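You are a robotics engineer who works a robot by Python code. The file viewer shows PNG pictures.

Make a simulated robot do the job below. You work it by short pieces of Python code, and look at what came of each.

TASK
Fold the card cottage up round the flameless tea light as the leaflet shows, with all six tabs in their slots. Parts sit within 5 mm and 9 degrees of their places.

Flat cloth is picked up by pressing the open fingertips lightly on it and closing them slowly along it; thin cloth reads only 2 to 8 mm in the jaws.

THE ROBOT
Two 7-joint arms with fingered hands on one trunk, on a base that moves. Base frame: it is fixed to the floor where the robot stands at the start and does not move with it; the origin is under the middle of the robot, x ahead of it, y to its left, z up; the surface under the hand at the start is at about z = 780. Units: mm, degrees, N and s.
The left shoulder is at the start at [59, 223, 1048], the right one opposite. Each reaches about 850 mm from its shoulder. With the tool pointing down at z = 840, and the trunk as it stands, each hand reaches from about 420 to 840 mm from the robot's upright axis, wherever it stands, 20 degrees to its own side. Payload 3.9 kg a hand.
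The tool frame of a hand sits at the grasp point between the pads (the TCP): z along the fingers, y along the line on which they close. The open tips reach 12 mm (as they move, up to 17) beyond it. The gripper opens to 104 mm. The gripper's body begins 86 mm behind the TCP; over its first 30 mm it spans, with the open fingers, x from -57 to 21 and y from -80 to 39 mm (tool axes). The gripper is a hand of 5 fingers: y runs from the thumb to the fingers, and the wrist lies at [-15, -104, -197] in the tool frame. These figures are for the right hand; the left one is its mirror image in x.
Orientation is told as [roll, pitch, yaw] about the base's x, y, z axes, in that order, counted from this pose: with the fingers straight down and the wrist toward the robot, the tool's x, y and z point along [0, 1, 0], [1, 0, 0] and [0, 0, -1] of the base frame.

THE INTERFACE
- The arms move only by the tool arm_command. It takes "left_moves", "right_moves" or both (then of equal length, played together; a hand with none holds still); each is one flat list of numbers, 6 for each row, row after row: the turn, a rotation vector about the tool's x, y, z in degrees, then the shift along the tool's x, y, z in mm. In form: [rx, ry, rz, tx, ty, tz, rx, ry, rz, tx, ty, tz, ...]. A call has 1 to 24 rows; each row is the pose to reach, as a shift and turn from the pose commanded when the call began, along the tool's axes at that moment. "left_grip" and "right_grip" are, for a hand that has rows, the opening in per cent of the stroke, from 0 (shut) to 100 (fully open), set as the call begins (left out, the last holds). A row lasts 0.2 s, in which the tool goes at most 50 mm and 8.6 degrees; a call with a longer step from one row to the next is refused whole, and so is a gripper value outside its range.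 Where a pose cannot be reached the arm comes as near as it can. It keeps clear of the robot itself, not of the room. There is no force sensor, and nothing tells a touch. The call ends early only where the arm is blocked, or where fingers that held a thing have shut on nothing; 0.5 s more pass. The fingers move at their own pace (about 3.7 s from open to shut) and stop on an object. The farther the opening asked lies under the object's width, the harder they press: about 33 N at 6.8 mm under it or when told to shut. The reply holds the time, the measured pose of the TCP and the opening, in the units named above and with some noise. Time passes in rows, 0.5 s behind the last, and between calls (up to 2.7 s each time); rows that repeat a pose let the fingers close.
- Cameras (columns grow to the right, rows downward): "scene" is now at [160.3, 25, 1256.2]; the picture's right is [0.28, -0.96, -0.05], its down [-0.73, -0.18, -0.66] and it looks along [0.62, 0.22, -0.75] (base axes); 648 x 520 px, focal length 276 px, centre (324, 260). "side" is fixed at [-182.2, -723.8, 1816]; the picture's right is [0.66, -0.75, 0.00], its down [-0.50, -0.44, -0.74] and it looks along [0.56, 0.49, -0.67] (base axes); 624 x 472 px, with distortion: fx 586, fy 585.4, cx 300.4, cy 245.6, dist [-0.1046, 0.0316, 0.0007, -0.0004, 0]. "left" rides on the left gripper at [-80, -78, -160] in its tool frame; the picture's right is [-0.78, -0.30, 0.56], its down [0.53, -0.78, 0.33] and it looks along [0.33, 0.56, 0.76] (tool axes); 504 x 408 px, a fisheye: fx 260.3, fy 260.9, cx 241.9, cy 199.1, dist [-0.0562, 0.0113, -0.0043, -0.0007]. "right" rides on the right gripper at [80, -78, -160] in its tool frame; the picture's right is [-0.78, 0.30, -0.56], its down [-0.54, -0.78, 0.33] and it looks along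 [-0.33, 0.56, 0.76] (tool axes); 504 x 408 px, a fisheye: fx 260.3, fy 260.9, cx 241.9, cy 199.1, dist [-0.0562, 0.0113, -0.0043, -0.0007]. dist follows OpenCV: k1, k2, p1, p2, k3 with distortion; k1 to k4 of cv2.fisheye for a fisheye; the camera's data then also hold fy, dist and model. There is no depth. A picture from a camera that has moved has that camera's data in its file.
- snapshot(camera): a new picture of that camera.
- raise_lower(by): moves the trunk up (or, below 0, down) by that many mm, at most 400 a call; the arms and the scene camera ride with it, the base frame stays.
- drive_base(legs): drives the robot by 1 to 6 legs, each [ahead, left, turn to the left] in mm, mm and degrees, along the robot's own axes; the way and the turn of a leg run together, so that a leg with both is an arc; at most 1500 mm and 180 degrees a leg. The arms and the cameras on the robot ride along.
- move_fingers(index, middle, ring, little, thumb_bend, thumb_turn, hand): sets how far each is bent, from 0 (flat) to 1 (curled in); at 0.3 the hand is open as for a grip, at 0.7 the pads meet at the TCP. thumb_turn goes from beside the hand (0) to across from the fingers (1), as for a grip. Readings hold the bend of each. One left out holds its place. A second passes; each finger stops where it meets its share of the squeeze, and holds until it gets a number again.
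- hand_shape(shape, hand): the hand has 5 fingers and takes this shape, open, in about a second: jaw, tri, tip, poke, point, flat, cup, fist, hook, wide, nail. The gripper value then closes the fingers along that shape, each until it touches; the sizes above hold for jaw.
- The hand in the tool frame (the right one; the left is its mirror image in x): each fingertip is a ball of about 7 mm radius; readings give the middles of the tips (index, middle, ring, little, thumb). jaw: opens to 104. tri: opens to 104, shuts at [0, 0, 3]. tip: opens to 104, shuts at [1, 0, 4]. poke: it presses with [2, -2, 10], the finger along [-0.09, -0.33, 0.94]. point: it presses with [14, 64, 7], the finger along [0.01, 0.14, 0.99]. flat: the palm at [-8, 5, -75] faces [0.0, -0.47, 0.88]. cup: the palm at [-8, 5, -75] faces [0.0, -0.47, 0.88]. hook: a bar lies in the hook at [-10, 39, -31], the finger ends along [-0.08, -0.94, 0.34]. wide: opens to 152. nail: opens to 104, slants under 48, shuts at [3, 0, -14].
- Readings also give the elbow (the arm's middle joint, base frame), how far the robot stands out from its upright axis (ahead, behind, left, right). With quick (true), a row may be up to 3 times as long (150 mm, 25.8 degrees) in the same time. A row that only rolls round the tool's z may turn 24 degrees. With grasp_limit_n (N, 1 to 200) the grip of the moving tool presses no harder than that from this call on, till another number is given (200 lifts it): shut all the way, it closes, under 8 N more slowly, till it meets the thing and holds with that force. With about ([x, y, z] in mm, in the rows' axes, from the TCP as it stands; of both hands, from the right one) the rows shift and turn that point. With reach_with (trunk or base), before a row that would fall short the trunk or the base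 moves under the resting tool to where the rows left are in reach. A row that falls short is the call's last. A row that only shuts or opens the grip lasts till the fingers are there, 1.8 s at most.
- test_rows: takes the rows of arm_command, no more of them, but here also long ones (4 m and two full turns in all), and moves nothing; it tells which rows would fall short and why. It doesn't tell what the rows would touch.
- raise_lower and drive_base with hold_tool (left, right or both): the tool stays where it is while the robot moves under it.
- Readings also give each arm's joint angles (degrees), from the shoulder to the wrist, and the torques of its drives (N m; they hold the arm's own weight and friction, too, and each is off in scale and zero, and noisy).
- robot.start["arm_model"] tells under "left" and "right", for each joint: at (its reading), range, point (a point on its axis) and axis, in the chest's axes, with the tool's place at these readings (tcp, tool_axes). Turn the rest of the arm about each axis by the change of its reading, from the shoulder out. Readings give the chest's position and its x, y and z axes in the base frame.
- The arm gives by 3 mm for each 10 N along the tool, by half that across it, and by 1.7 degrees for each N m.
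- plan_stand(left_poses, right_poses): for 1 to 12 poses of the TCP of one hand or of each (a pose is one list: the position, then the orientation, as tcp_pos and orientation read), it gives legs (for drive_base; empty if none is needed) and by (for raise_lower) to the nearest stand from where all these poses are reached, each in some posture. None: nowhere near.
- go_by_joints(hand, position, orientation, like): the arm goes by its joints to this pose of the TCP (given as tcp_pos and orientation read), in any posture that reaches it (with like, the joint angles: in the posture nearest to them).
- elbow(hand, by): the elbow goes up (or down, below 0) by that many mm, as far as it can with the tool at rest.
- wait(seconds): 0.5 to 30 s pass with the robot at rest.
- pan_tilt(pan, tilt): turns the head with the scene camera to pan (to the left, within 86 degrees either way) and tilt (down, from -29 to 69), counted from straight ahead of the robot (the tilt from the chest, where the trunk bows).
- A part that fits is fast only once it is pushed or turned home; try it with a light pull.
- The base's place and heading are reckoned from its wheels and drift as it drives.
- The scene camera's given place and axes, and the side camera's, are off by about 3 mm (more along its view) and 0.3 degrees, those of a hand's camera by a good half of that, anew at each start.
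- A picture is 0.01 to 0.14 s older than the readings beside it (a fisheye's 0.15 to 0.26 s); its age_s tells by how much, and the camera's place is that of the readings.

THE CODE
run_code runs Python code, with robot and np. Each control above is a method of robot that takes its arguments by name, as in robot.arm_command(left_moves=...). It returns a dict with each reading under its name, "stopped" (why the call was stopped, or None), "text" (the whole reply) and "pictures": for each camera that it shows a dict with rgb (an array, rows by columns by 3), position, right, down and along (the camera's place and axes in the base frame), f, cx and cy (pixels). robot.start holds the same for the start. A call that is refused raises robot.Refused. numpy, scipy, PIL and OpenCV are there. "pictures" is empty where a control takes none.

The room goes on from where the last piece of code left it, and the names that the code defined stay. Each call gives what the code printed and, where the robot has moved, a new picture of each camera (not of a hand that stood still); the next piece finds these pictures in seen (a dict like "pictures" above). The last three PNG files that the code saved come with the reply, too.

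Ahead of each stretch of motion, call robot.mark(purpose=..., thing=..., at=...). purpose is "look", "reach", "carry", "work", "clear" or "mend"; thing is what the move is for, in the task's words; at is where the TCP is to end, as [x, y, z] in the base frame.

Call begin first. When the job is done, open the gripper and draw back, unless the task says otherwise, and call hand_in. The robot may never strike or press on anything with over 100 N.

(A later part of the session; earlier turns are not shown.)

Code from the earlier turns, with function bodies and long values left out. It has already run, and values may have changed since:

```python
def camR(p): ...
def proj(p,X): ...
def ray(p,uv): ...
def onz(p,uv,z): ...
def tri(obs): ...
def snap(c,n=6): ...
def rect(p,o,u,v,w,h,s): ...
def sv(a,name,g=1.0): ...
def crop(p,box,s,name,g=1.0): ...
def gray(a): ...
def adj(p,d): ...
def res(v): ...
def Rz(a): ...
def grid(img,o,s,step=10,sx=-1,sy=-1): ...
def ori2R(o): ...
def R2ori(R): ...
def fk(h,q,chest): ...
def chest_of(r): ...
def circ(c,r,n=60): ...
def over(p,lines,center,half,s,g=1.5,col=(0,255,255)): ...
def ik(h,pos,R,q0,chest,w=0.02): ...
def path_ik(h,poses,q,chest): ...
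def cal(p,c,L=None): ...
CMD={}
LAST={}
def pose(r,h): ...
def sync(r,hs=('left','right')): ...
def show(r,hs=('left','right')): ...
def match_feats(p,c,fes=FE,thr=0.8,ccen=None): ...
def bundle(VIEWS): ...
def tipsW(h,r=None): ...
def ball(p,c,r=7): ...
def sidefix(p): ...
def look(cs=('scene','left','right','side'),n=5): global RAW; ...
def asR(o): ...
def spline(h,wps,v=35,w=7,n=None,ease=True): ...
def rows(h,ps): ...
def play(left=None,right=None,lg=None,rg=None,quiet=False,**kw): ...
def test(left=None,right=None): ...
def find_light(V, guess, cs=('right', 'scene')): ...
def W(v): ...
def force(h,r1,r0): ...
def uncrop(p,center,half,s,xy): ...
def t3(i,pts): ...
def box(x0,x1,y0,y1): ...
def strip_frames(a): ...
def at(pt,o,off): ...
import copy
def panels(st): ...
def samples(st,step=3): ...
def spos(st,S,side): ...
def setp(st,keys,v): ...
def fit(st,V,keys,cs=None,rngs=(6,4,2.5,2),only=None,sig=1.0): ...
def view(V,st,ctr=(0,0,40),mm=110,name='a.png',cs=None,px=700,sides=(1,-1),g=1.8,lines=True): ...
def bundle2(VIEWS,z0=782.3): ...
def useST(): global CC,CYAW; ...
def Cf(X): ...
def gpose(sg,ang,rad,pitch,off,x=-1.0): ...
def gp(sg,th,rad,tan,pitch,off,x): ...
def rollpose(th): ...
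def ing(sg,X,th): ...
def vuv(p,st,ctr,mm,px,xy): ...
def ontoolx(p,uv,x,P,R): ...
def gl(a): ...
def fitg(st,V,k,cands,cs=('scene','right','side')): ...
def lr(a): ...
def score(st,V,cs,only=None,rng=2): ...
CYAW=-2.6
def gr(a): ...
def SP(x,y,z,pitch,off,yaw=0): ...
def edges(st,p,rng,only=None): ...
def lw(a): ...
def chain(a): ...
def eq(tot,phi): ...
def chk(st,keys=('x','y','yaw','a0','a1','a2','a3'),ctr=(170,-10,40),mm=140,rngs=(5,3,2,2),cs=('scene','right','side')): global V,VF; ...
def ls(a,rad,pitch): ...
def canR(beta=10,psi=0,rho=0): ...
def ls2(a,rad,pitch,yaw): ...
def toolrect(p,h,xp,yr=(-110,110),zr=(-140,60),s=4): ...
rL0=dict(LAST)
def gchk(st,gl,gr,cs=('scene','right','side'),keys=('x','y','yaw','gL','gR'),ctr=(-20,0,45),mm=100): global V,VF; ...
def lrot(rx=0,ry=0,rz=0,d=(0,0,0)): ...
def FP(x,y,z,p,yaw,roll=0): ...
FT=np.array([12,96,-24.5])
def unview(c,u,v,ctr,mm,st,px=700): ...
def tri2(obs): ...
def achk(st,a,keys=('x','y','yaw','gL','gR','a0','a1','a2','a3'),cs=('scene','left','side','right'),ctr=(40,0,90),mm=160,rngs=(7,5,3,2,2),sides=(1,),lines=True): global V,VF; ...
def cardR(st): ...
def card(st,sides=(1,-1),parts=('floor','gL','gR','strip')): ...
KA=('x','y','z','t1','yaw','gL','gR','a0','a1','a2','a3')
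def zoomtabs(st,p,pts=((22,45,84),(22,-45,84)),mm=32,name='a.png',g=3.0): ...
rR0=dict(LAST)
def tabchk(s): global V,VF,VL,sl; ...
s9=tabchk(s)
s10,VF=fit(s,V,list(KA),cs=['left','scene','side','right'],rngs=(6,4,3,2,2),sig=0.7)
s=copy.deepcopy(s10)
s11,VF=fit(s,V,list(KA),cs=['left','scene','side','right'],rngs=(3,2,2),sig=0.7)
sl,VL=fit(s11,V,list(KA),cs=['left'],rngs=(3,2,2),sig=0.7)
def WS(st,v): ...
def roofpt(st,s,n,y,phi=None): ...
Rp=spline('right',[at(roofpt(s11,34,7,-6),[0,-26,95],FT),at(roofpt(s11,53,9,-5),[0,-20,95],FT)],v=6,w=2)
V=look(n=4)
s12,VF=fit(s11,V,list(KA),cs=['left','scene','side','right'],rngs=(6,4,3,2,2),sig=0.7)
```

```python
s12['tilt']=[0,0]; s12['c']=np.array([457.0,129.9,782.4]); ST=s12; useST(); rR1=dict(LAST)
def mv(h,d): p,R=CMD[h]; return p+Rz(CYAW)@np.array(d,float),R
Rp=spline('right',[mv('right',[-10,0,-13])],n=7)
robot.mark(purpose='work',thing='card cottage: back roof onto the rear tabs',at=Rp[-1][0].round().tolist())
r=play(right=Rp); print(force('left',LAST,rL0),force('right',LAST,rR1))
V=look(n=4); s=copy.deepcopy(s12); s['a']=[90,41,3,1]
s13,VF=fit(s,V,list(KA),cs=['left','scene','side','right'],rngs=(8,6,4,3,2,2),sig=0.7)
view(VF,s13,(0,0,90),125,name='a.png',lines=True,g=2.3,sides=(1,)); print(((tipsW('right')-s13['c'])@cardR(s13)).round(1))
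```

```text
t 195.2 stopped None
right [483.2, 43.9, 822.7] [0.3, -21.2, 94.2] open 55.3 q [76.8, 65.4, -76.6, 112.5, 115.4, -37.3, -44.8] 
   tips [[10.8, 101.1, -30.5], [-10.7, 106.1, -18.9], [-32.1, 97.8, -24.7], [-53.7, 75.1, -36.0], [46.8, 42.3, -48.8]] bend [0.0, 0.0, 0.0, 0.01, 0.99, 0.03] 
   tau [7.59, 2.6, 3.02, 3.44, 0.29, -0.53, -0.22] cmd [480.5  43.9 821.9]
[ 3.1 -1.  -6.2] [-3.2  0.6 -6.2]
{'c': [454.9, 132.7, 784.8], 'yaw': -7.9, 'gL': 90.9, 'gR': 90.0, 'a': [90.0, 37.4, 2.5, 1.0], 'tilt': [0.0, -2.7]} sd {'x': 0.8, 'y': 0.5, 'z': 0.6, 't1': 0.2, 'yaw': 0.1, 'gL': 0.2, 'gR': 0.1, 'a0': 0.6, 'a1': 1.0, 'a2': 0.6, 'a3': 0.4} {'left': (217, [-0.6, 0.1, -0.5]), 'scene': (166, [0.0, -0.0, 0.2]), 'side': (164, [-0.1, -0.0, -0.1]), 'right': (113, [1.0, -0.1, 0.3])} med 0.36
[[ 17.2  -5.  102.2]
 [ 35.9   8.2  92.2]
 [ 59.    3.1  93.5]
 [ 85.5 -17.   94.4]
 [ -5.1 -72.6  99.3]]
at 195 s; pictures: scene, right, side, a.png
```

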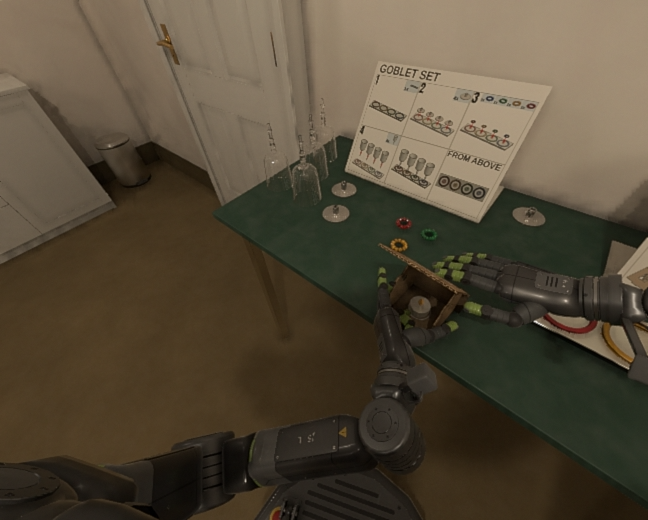

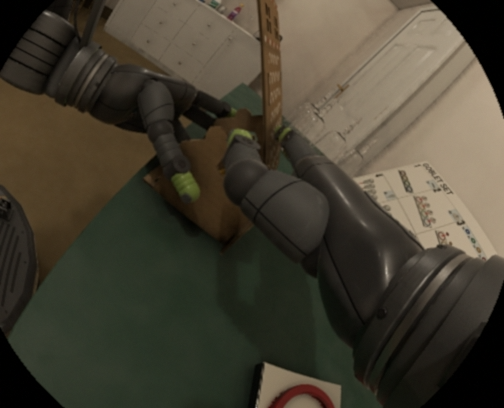

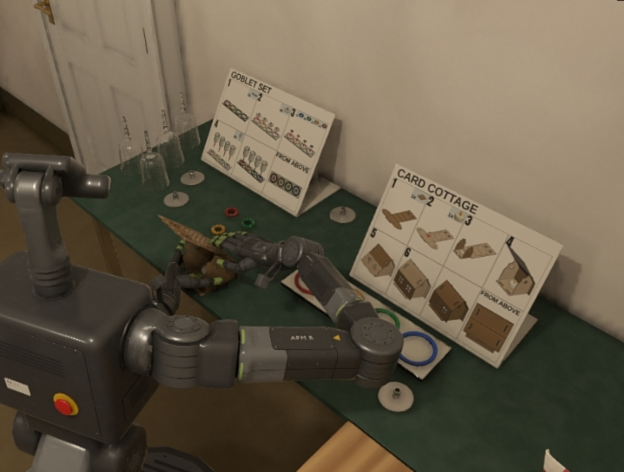

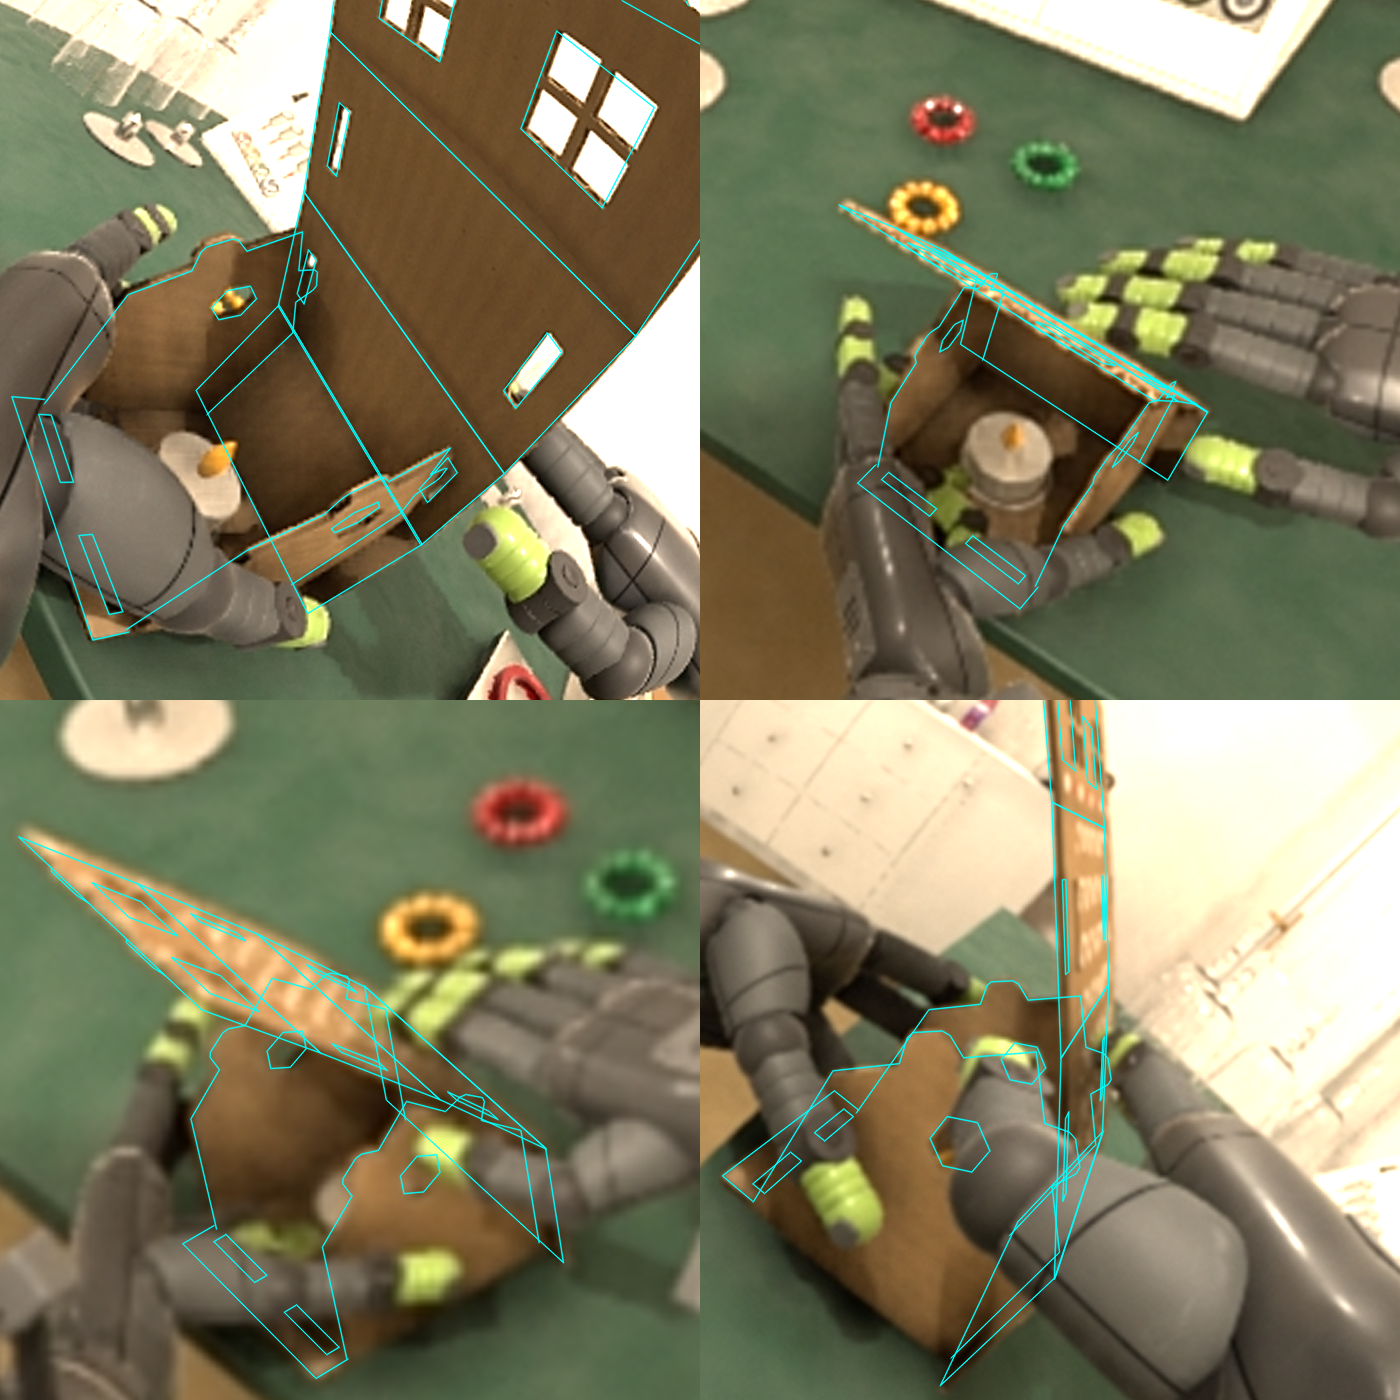

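```python
s12['c']=np.array([456.2,131.5,782.4]); s12['yaw']=-8.0; ST=s12; useST()
RT=np.array([-32.1,97.8,-24.7]); MT=np.array([-10.7,106.1,-18.9])
PP=[FP(12,-9,109,21,95),FP(-12,-11,137,24,95,3),FP(-29,-13,135,26,95,7),at(W([3,-3,119]),[10,-27,95],RT)]
Rp=spline('right',PP,v=7,w=2); print(len(Rp))
for p,R in Rp[1::2]: print([Cf(p+R@t).round().tolist() for t in (FT,MT,RT,np.array([47,42,-49]))])
robot.mark(purpose='work',thing='card cottage: ridge',at=Rp[-1][0].round().tolist())
r=play(right=Rp); print(force('left',LAST,rL0),force('right',LAST,rR1))
V=look(n=4); s=copy.deepcopy(s12); s['a']=[90,38,45,1]
s14,VF=fit(s,V,list(KA),cs=['left','scene','side','right'],rngs=(8,6,4,3,2,2),sig=0.7)
view(VF,s14,(-30,0,80),135,name='a.png',lines=True,g=2.3,sides=(1,)); print(((tipsW('right')-s14['c'])@cardR(s14)).round(1))
```

```text
14
[[10.0, -8.0, 103.0], [30.0, 8.0, 101.0], [53.0, 4.0, 103.0], [-10.0, -73.0, 107.0]]
[[11.0, -9.0, 113.0], [31.0, 7.0, 111.0], [54.0, 2.0, 114.0], [-9.0, -75.0, 116.0]]
[[1.0, -10.0, 129.0], [21.0, 6.0, 127.0], [44.0, 2.0, 129.0], [-19.0, -76.0, 131.0]]
[[-14.0, -11.0, 137.0], [5.0, 6.0, 135.0], [28.0, 1.0, 136.0], [-34.0, -77.0, 139.0]]
[[-28.0, -13.0, 135.0], [-10.0, 4.0, 132.0], [14.0, 1.0, 132.0], [-45.0, -79.0, 137.0]]
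[[-35.0, -15.0, 130.0], [-17.0, 2.0, 127.0], [7.0, -1.0, 125.0], [-51.0, -82.0, 132.0]]
[[-38.0, -18.0, 125.0], [-20.0, 0.0, 121.0], [3.0, -3.0, 119.0], [-54.0, -85.0, 127.0]]
t 198.5 stopped None
right [429.9, 47.4, 843.3] [10.2, -27.3, 94.3] open 54.6 q [70.7, 67.0, -71.4, 116.2, 128.4, -38.8, -50.2] 
   tips [[12.7, 100.9, -30.7], [-11.0, 107.5, -19.3], [-32.1, 97.8, -24.7], [-53.7, 75.1, -36.0], [46.8, 42.3, -48.8]] bend [0.0, 0.0, 0.0, 0.01, 0.99, 0.03] 
   tau [7.18, 5.67, 3.36, 3.08, 0.24, -0.69, -0.18] cmd [429.8  46.7 840.3]
[ 2.5 -0.1 -7. ] [-3.1 -5.  -4. ]
{'c': [452.9, 132.1, 787.3], 'yaw': -8.2, 'gL': 90.1, 'gR': 89.9, 'a': [90.2, 41.8, 43.9, -10.0], 'tilt': [0.0, -4.6]} sd {'x': 0.8, 'y': 0.8, 'z': 0.8, 't1': 0.5, 'yaw': 0.2, 'gL': 1.1, 'gR': 0.2, 'a0': 0.8, 'a1': 1.3, 'a2': 1.6, 'a3': 2.8} {'left': (83, [-2.4, 0.5, -0.1]), 'scene': (56, [0.4, -3.1, 0.3]), 'side': (55, [0.1, -0.2, -0.2]), 'right': (25, [0.3, 0.7, 0.0])} med 0.37
[[-23.2 -15.7 133.4]
 [ -6.1   1.6 121.3]
 [ 16.8  -2.8 116.4]
 [ 44.2 -20.7 110.3]
 [-39.5 -83.8 129. ]]
at 198 s; pictures: scene, right, side, a.png
```

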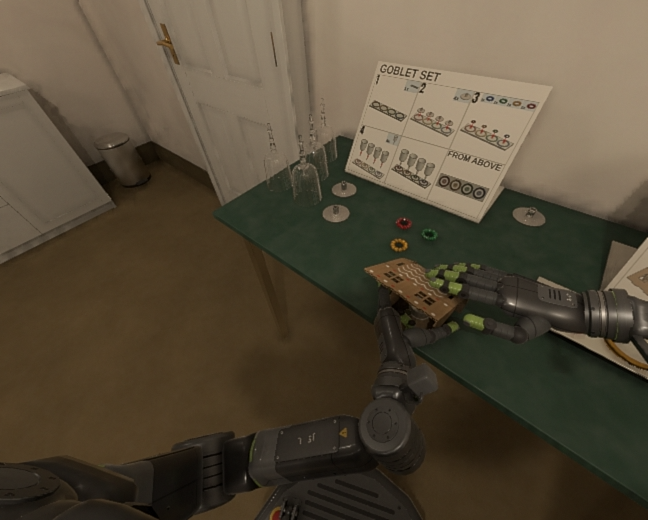

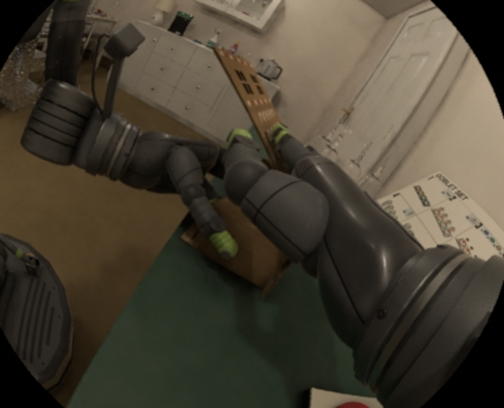

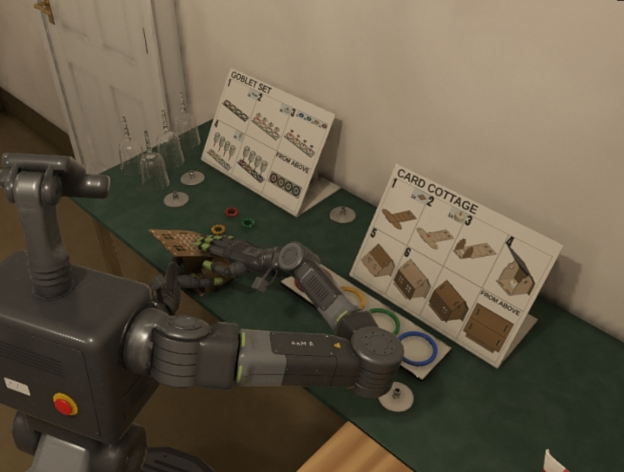

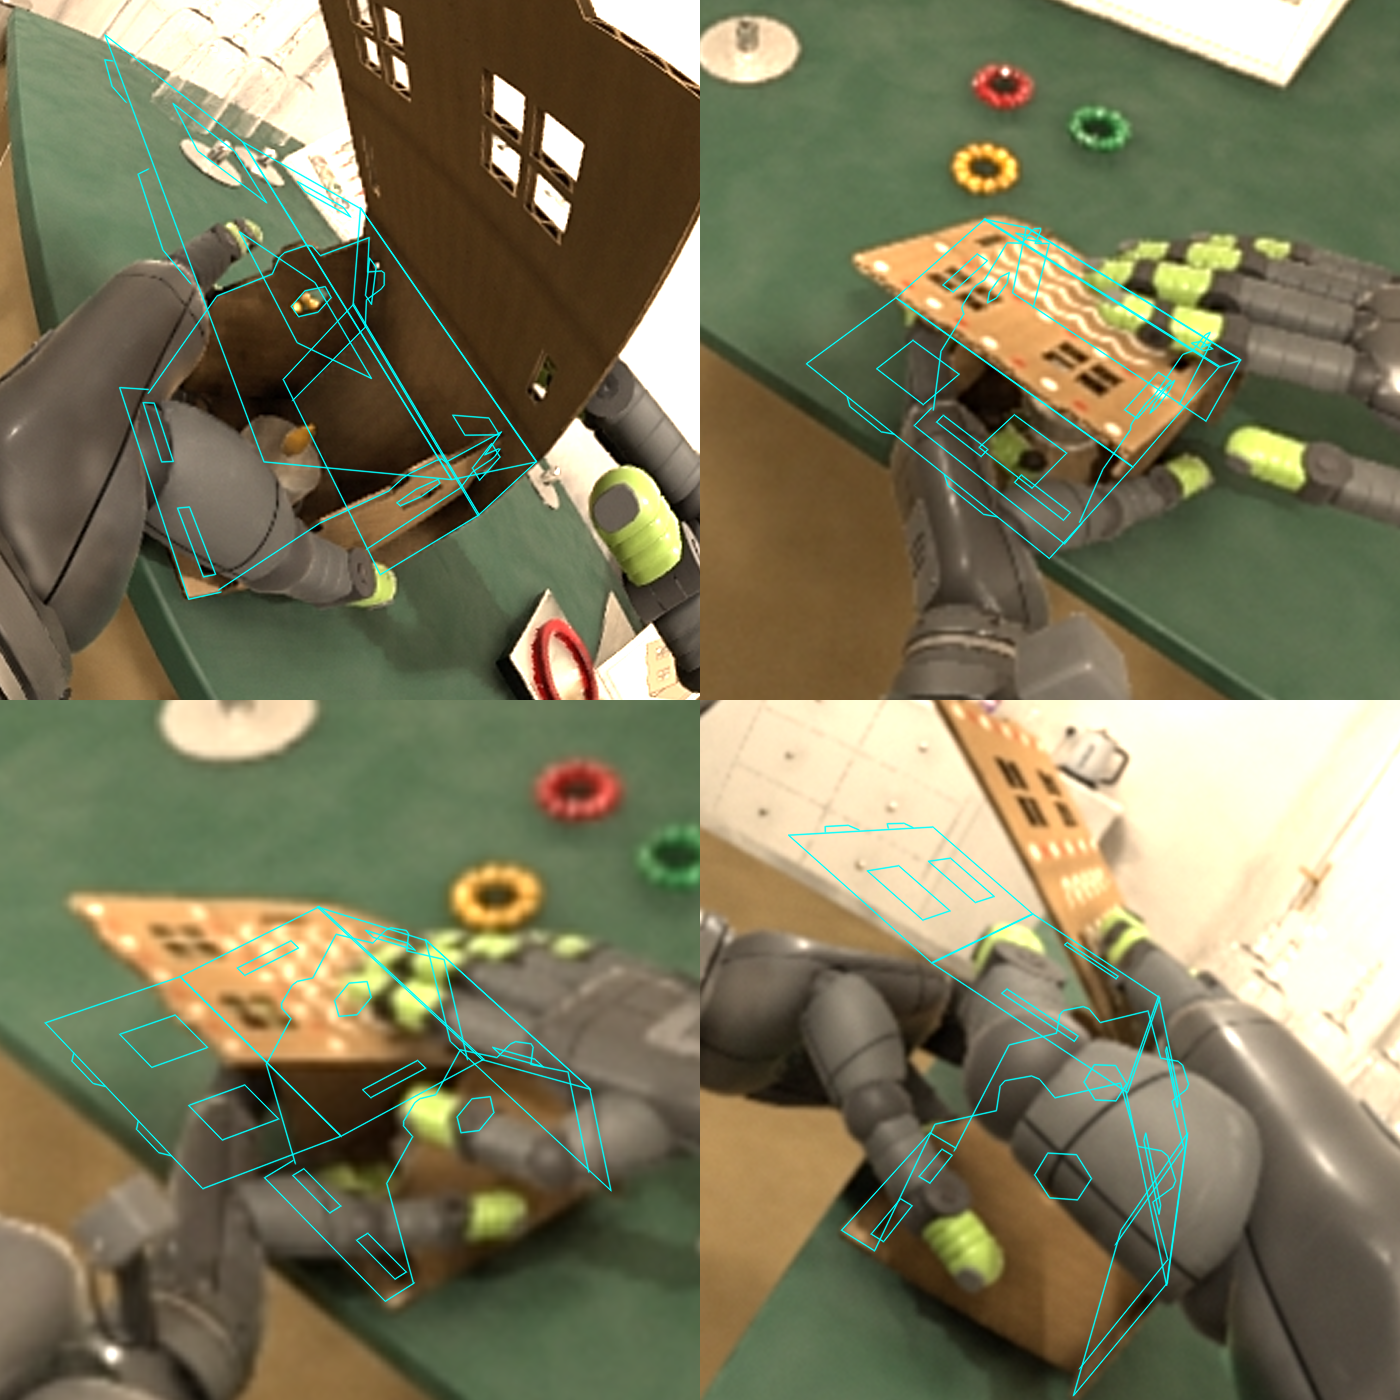

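```python
V=look(n=6); s=copy.deepcopy(s14); s['a']=[90,40,21,1]
s14,VF=fit(s,V,list(KA),cs=['left','scene','side','right'],rngs=(8,6,4,3,2,2),sig=0.7)
view(VF,s14,(-20,0,80),125,name='a.png',lines=True,g=2.3,sides=(1,)); print(chain(s14['a']).round(1)); print(((tipsW('right')-s14['c'])@cardR(s14)).round(1)); print(((tipsW('left')-s14['c'])@cardR(s14)).round(1)); show(LAST,['left'])
```

```text
{'c': [451.9, 131.9, 787.0], 'yaw': -8.3, 'gL': 89.8, 'gR': 89.8, 'a': [89.1, 41.8, 13.7, 2.1], 'tilt': [0.0, -4.0]} sd {'x': 0.8, 'y': 0.6, 'z': 0.7, 't1': 0.3, 'yaw': 0.1, 'gL': 0.4, 'gR': 0.1, 'a0': 0.5, 'a1': 0.8, 'a2': 0.5, 'a3': 0.5} {'left': (208, [-3.6, -0.0, -0.4]), 'scene': (118, [1.1, 0.5, 0.2]), 'side': (128, [0.1, 0.2, 0.1]), 'right': (53, [0.0, -0.9, 0.0])} med 0.3
[[ 45.   -1.2]
 [ 45.9  58.8]
 [  4.2 106.8]
 [-47.7 143.7]
 [-99.  177.3]]
[[-23.5 -15.3 133.4]
 [ -6.3   1.9 121.5]
 [ 16.7  -2.4 116.8]
 [ 44.2 -20.3 111. ]
 [-39.7 -83.5 128.9]]
[[-12.5  86.4  59. ]
 [  3.2  53.2  28.8]
 [-65.  -16.2  25.6]
 [-23.   11.    4.4]
 [ -9.1 -64.5  35.8]]
t 198.5 stopped None
left [442.3, 123.6, 824.3] [-79.8, -3.0, 75.0] open 136.6 q [21.5, 6.9, -64.0, 116.7, -60.4, -74.8, 143.4] 
   tips [[-12.0, 95.3, -21.9], [11.1, 62.9, 4.1], [25.5, -14.2, -53.5], [38.0, 16.9, -10.7], [-1.2, -55.0, 3.0]] bend [0.01, 0.27, 0.95, 0.65, 0.36, 0.97] 
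   tau [3.65, -2.97, 1.04, 3.42, 0.49, 0.09, -0.07] cmd [444.3 123.6 821.8]
at 198 s; pictures: a.png
```

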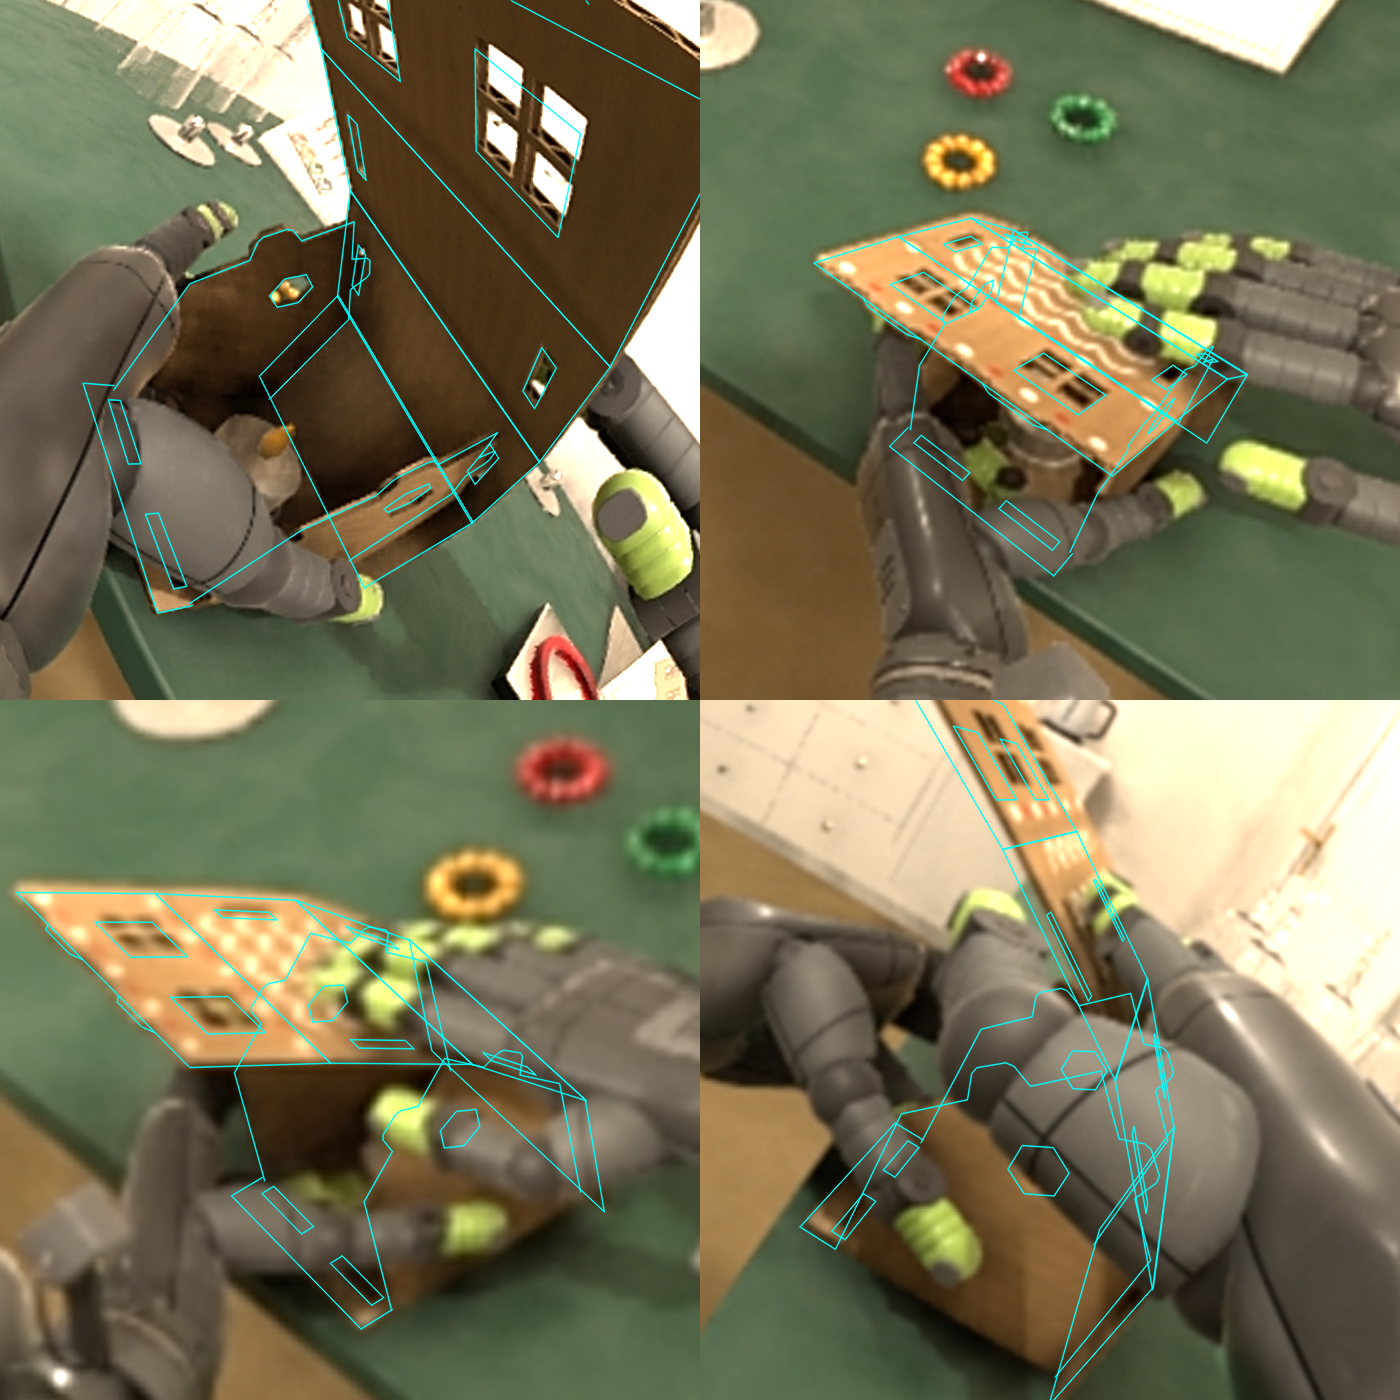

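```python
Rp=spline('right',[mv('right',[1.5,1,-20])],n=8)
robot.mark(purpose='work',thing='card cottage: back roof onto the rear tabs',at=Rp[-1][0].round().tolist())
r=play(right=Rp); print(force('left',LAST,rL0),force('right',LAST,rR1))
def hchk(st,a,tilt=None,ctr=(-20,0,80),mm=125,cs=('left','scene','side','right'),keys=KA,rngs=(8,6,4,3,2,2)):
    global V,VF
    V=look(n=4); s=copy.deepcopy(st); s['a']=list(a)
    if tilt is not None: s['tilt']=[0,tilt]; s['c'][2]=782.4-tilt
    s,VF=fit(s,V,list(keys),cs=list(cs),rngs=rngs,sig=0.7)
    for c in V: VF.setdefault(c,V[c])
    view(VF,s,ctr,mm,name='a.png',lines=True,g=2.1,sides=(1,)); print(chain(s['a']).round(1).tolist())
    for h in ('right','left'): print(h,((tipsW(h)-s['c'])@cardR(s)).round(1).tolist())
    return s
s15=hchk(s14,[90,44,33,2],tilt=-0.5)
```

```text
t 200.6 stopped None
right [431.8, 47.4, 824.2] [10.1, -28.0, 94.6] open 54.5 q [69.0, 66.5, -72.9, 114.8, 130.3, -37.5, -55.2] 
   tips [[13.0, 101.5, -31.3], [-8.5, 112.1, -27.3], [-32.8, 97.1, -24.3], [-53.7, 75.1, -36.0], [46.4, 44.0, -47.4]] bend [0.0, 0.0, 0.0, 0.01, 0.94, 0.08] 
   tau [6.93, 4.97, 3.17, 2.67, -0.1, -0.45, -0.04] cmd [431.5  47.4 820.3]
[ 0.8 -1.1 -5.4] [-2.5 -2.9 -5.8]
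{'c': [452.7, 131.5, 783.6], 'yaw': -8.3, 'gL': 90.4, 'gR': 89.8, 'a': [90.5, 44.5, 30.4, -0.7], 'tilt': [0.0, -0.5]} sd {'x': 0.8, 'y': 0.5, 'z': 0.8, 't1': 0.3, 'yaw': 0.1, 'gL': 0.3, 'gR': 0.1, 'a0': 0.7, 'a1': 1.1, 'a2': 0.9, 'a3': 0.5} {'left': (176, [-2.4, 0.1, -0.6]), 'scene': (90, [0.1, 0.3, -0.2]), 'side': (129, [0.1, 0.2, 0.1]), 'right': (64, [0.6, -0.7, 1.0])} med 0.33
[[45.0, -1.2], [44.4, 58.8], [-0.6, 103.8], [-62.2, 119.8], [-121.3, 135.9]]
right [[-31.1, -15.7, 117.8], [-14.1, 1.6, 115.8], [10.8, -2.8, 102.2], [38.0, -20.3, 98.5], [-46.9, -81.8, 110.1]]
left [[-16.4, 86.7, 61.1], [-0.5, 52.6, 32.9], [-66.8, -15.9, 24.6], [-23.6, 11.4, 5.9], [-11.8, -64.0, 37.7]]
at 201 s; pictures: scene, right, side, a.png
```

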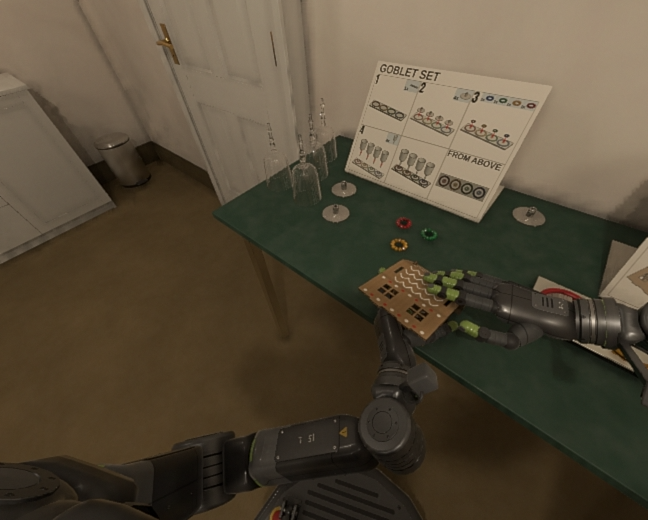

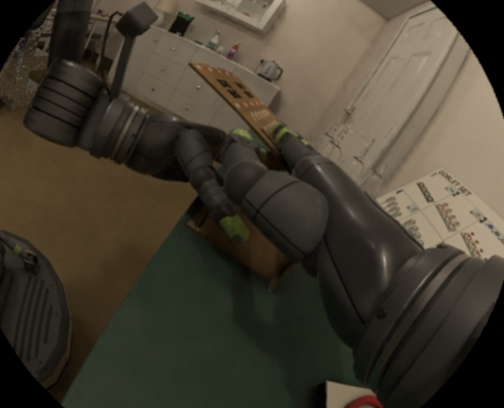

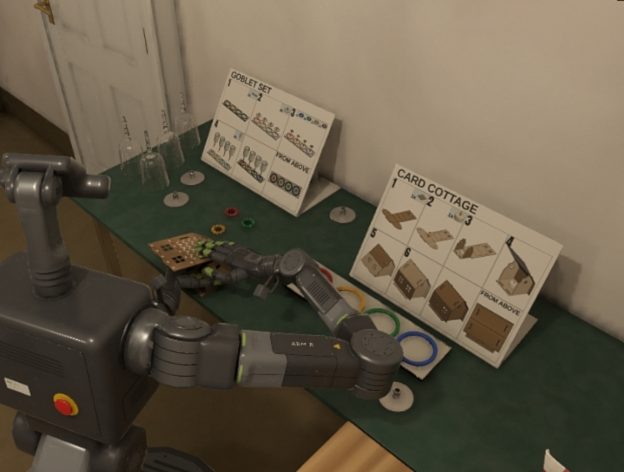

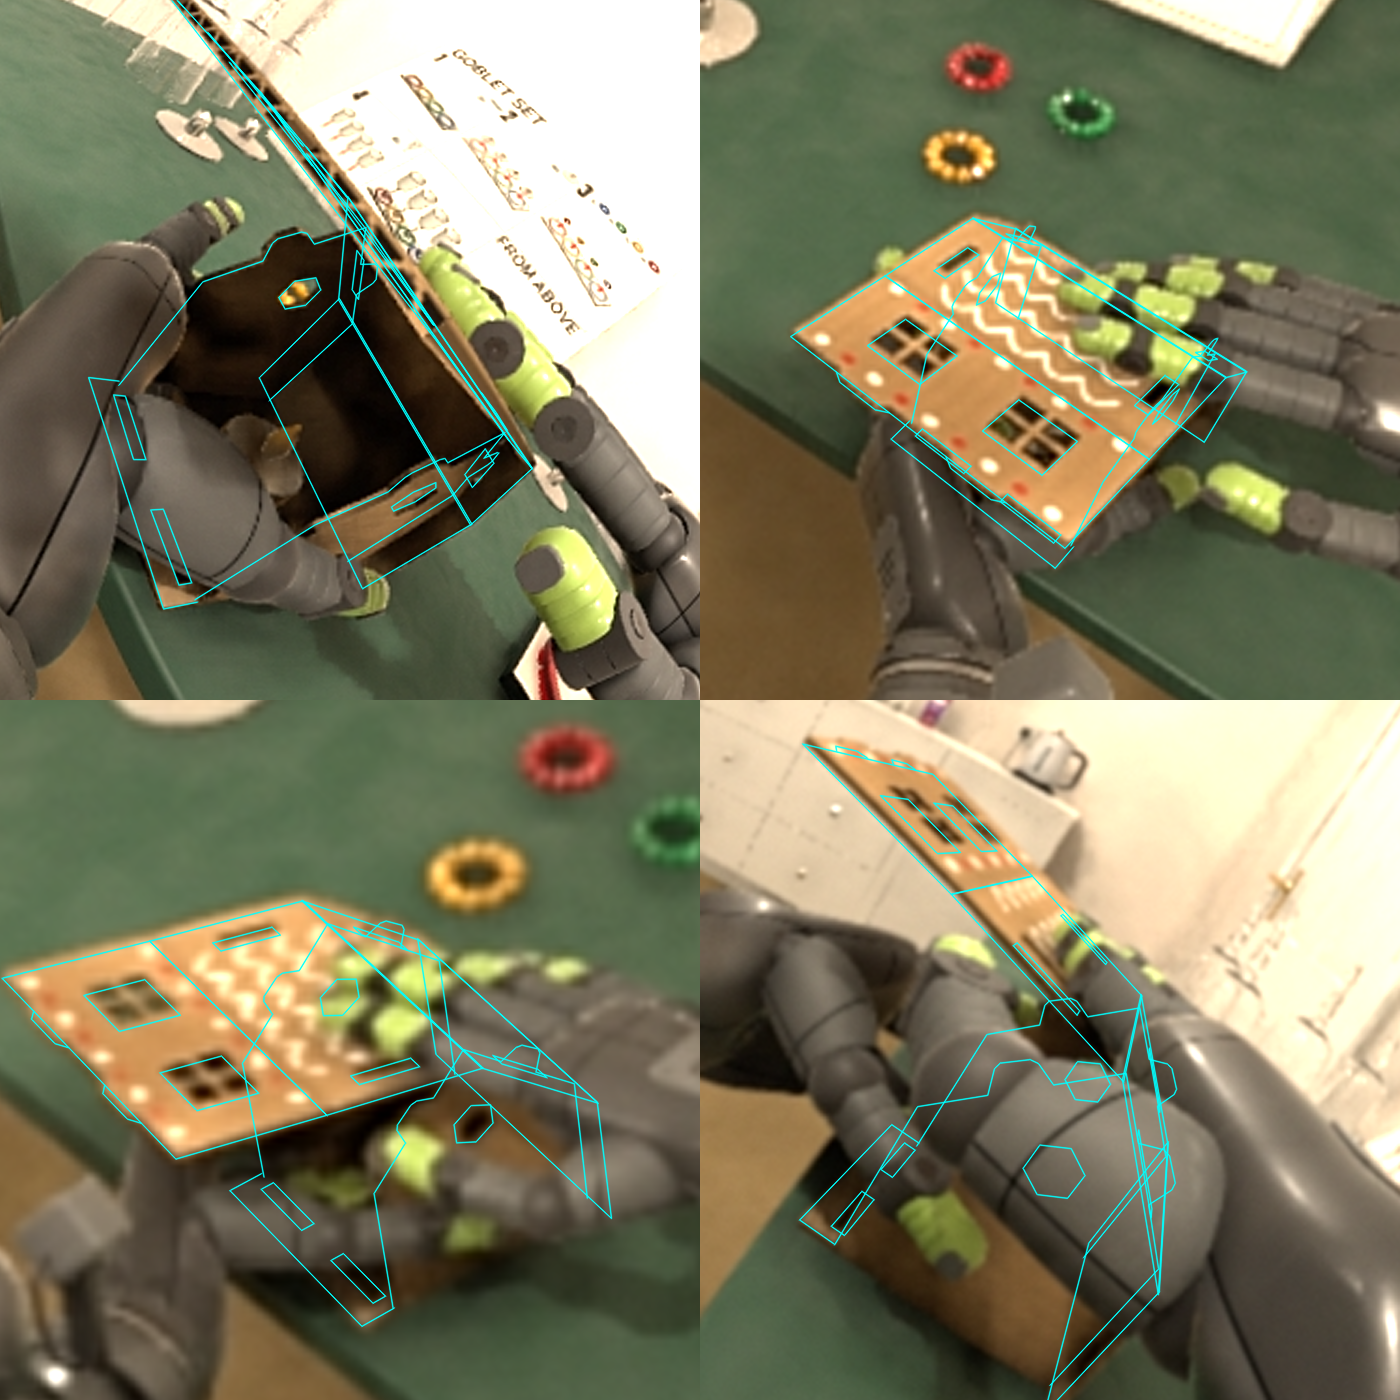

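```python
s15['tilt']=[0,0]; s15['c'][2]=782.4; ST=s15; useST()
TT=np.array([-1.3,-54.5,3.4])
def TP(x,y,z,b,psi,rho=3): return at(W([x,y,z]),canR(b,psi,rho),TT)
print(Cf(CMD['left'][0]+CMD['left'][1]@TT).round(1))
LW=[mv('left',[-4,0.5,8]),mv('left',[-52,5,13]),TP(-108,-36,54,12,-29)]
Lp=spline('left',LW,v=8,w=4); print(len(Lp))
TL=np.array(LAST['left_fingertips'])
for p,R in Lp[::2]: print([Cf(p+R@t).round().tolist() for t in TL[[0,1,3,4]]],'wrist',(p+R@[15,-104,-197]).round())
rest=[TP(-146,8,70,15,-48),TP(-146,10,140,30,-45,6),TP(-104,0,135,38,-38,10),TP(-95,0,50,40,-34,12),TP(-54,0,24,35,-32,12)]
test(left=spline('left',LW+rest))
path_ik('left',[(str(i),)+p for i,p in enumerate(LW+rest)],np.array(LAST['left_joint angles']),chest_of(LAST))
```

```text
[-10.1 -63.6  37.8]
14
[[-17.0, 87.0, 63.0], [-1.0, 53.0, 36.0], [-23.0, 11.0, 9.0], [-12.0, -64.0, 41.0]] wrist [226.  74. 841.]
[[-23.0, 88.0, 68.0], [-7.0, 54.0, 40.0], [-29.0, 12.0, 14.0], [-18.0, -63.0, 46.0]] wrist [220.  76. 846.]
[[-39.0, 89.0, 70.0], [-23.0, 54.0, 43.0], [-46.0, 13.0, 16.0], [-35.0, -62.0, 48.0]] wrist [204.  79. 848.]
[[-62.0, 91.0, 72.0], [-46.0, 57.0, 44.0], [-69.0, 15.0, 17.0], [-58.0, -60.0, 50.0]] wrist [181.  85. 849.]
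[[-71.0, 97.0, 74.0], [-57.0, 61.0, 46.0], [-83.0, 21.0, 19.0], [-76.0, -54.0, 52.0]] wrist [165. 105. 852.]
[[-65.0, 102.0, 76.0], [-57.0, 65.0, 48.0], [-89.0, 30.0, 21.0], [-94.0, -46.0, 53.0]] wrist [154. 148. 855.]
[[-57.0, 104.0, 77.0], [-54.0, 67.0, 49.0], [-91.0, 36.0, 22.0], [-105.0, -39.0, 53.0]] wrist [152. 181. 858.]
left hand would fall short: row 13, 14, 15, 16, 17 (row 13: joint 4 at its end (1 is at the shoulder); short by 22.0 mm and 4.0 degrees; another posture of the arm reaches the last pose; with reach_with the robot looks for a place from which the rows are in reach)
left fingertips at the last pose, as now bent (base frame): [[494.0, 247.0, 856.0], [480.0, 223.0, 818.0], [385.0, 210.0, 826.0], [430.0, 215.0, 796.0], [399.0, 140.0, 807.0]]
left 0 [ 22.   7. -63. 118. -59. -75. 143.] err 0.0/0.0 elbow [ 28. 277. 731.]
left 1 [ 17.  13. -65. 126. -62. -77. 142.] err 0.0/0.0 elbow [ -9. 293. 729.]
left 2 [ 23.  36. -62. 137. -38. -57. 143.] err 0.0/0.0 elbow [-37. 419. 785.]
left 3 [ 34.  59. -60. 138. -17. -31. 146.] err 0.0/0.0 elbow [-60. 509. 888.]
left 4 [ 56.  58. -55. 143.  29. -50. 115.] err 24.8/24.8 elbow [ -3. 528. 929.]
left 5 [ 62.  41. -58. 143.  22. -78. 114.] err 6.0/22.9 elbow [ 84. 493. 902.]
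left 6 [ 51.  41. -67. 139.   1. -73. 116.] err 0.0/3.7 elbow [ 54. 479. 861.]
left 7 [ 48.  37. -68. 130.  -8. -65. 121.] err 0.0/0.0 elbow [ 57. 460. 839.]
at 201 s; pictures: scene, side
```

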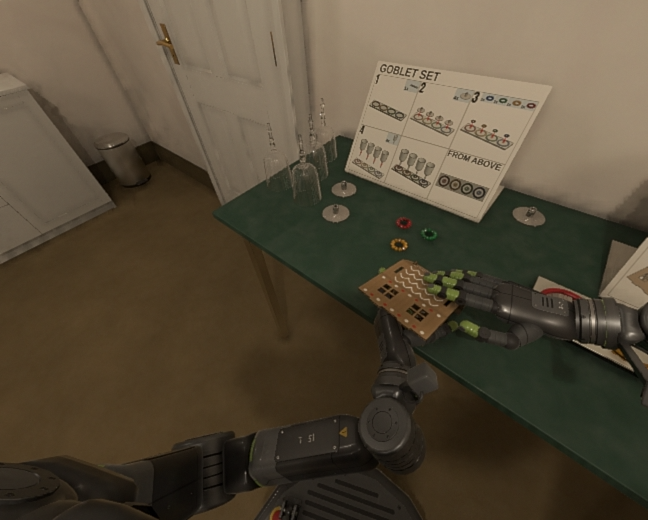

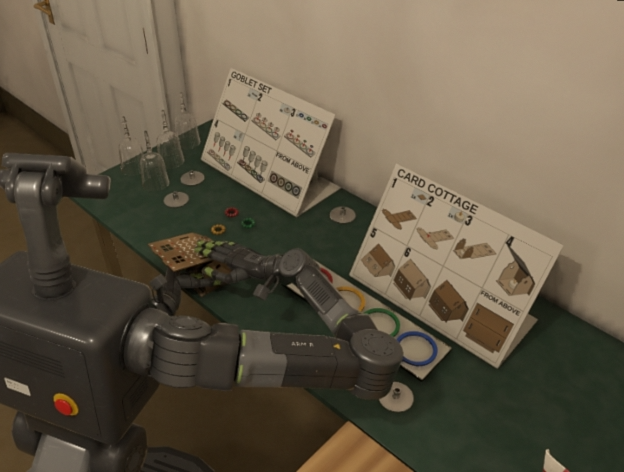

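```python
rest=[TP(-146,30,70,15,-58),TP(-144,35,132,26,-70,6),TP(-106,25,128,33,-64,10),TP(-95,15,50,35,-48,12),TP(-54,8,24,33,-38,12)]
test(left=spline('left',LW+rest))
Rp=spline('right',[mv('right',[0,0,-4])],n=3)
robot.mark(purpose='clear',thing='card cottage: floor and gables',at=Lp[-1][0].round().tolist())
r=play(left=Lp,right=Rp); print(force('right',LAST,rR1))
s16=hchk(s15,[90,45,38,1],tilt=0,ctr=(-30,0,60),mm=120)
view(V,s16,(-10,0,30),75,name='b.png',lines=False,g=3.2)
```

```text
every row is in reach
left fingertips at the last pose, as now bent (base frame): [[505.0, 245.0, 856.0], [489.0, 222.0, 818.0], [393.0, 220.0, 824.0], [439.0, 219.0, 795.0], [400.0, 148.0, 807.0]]
t 204.6 stopped None
left [371.4, 156.4, 838.8] [-77.8, -3.0, 52.3] open 135.7 q [23.1, 36.0, -63.1, 138.0, -39.2, -58.7, 143.3] 
   tips [[-12.0, 95.3, -21.9], [11.0, 61.7, 2.9], [25.5, -14.2, -53.5], [43.2, 15.3, -10.3], [-0.7, -54.9, 2.8]] bend [0.01, 0.28, 0.95, 0.64, 0.36, 0.97] 
   tau [5.09, 2.04, 3.19, 6.54, -0.9, 0.59, -0.12] cmd [371.3 156.6 838.6]
right [431.5, 48.4, 821.9] [10.0, -28.4, 94.9] open 52.7 q [68.1, 66.4, -72.4, 114.4, 131.1, -37.6, -56.6] 
   tips [[11.2, 99.9, -29.3], [-10.8, 111.1, -24.8], [-33.7, 97.9, -23.9], [-53.7, 75.1, -36.0], [42.2, 42.2, -49.3]] bend [0.0, 0.0, 0.0, 0.01, 0.98, 0.03] 
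   tau [5.83, 5.84, 1.04, 1.68, -0.68, -0.87, -0.04] cmd [431.5  47.4 816.3]
[-2.3 -4.7 -9.8]
{'c': [450.5, 131.1, 783.9], 'yaw': -7.9, 'gL': 90.0, 'gR': 91.8, 'a': [90.8, 43.8, 41.7, -0.3], 'tilt': [0.0, 0.2]} sd {'x': 0.6, 'y': 0.6, 'z': 0.6, 't1': 0.3, 'yaw': 0.1, 'gL': 0.4, 'gR': 0.6, 'a0': 0.8, 'a1': 1.4, 'a2': 1.3, 'a3': 1.4} {'left': (53, [-0.3, -0.8, -0.3]), 'scene': (106, [0.4, 0.0, -0.2]), 'side': (140, [0.0, 0.2, 0.1]), 'right': (50, [-0.1, 0.3, 0.5])} med 0.23
[[45.0, -1.2], [44.2, 58.8], [-0.5, 104.1], [-64.0, 108.3], [-125.1, 112.7]]
right [[-29.9, -14.4, 112.5], [-12.6, 3.7, 110.6], [11.4, -0.4, 100.2], [38.0, -19.1, 96.9], [-42.3, -81.5, 107.1]]
left [[-51.7, 105.4, 76.0], [-50.7, 67.9, 46.6], [-138.8, 31.1, 40.0], [-89.9, 38.8, 15.4], [-106.8, -34.9, 51.7]]
at 205 s; pictures: scene, left, side, a.png, b.png
```

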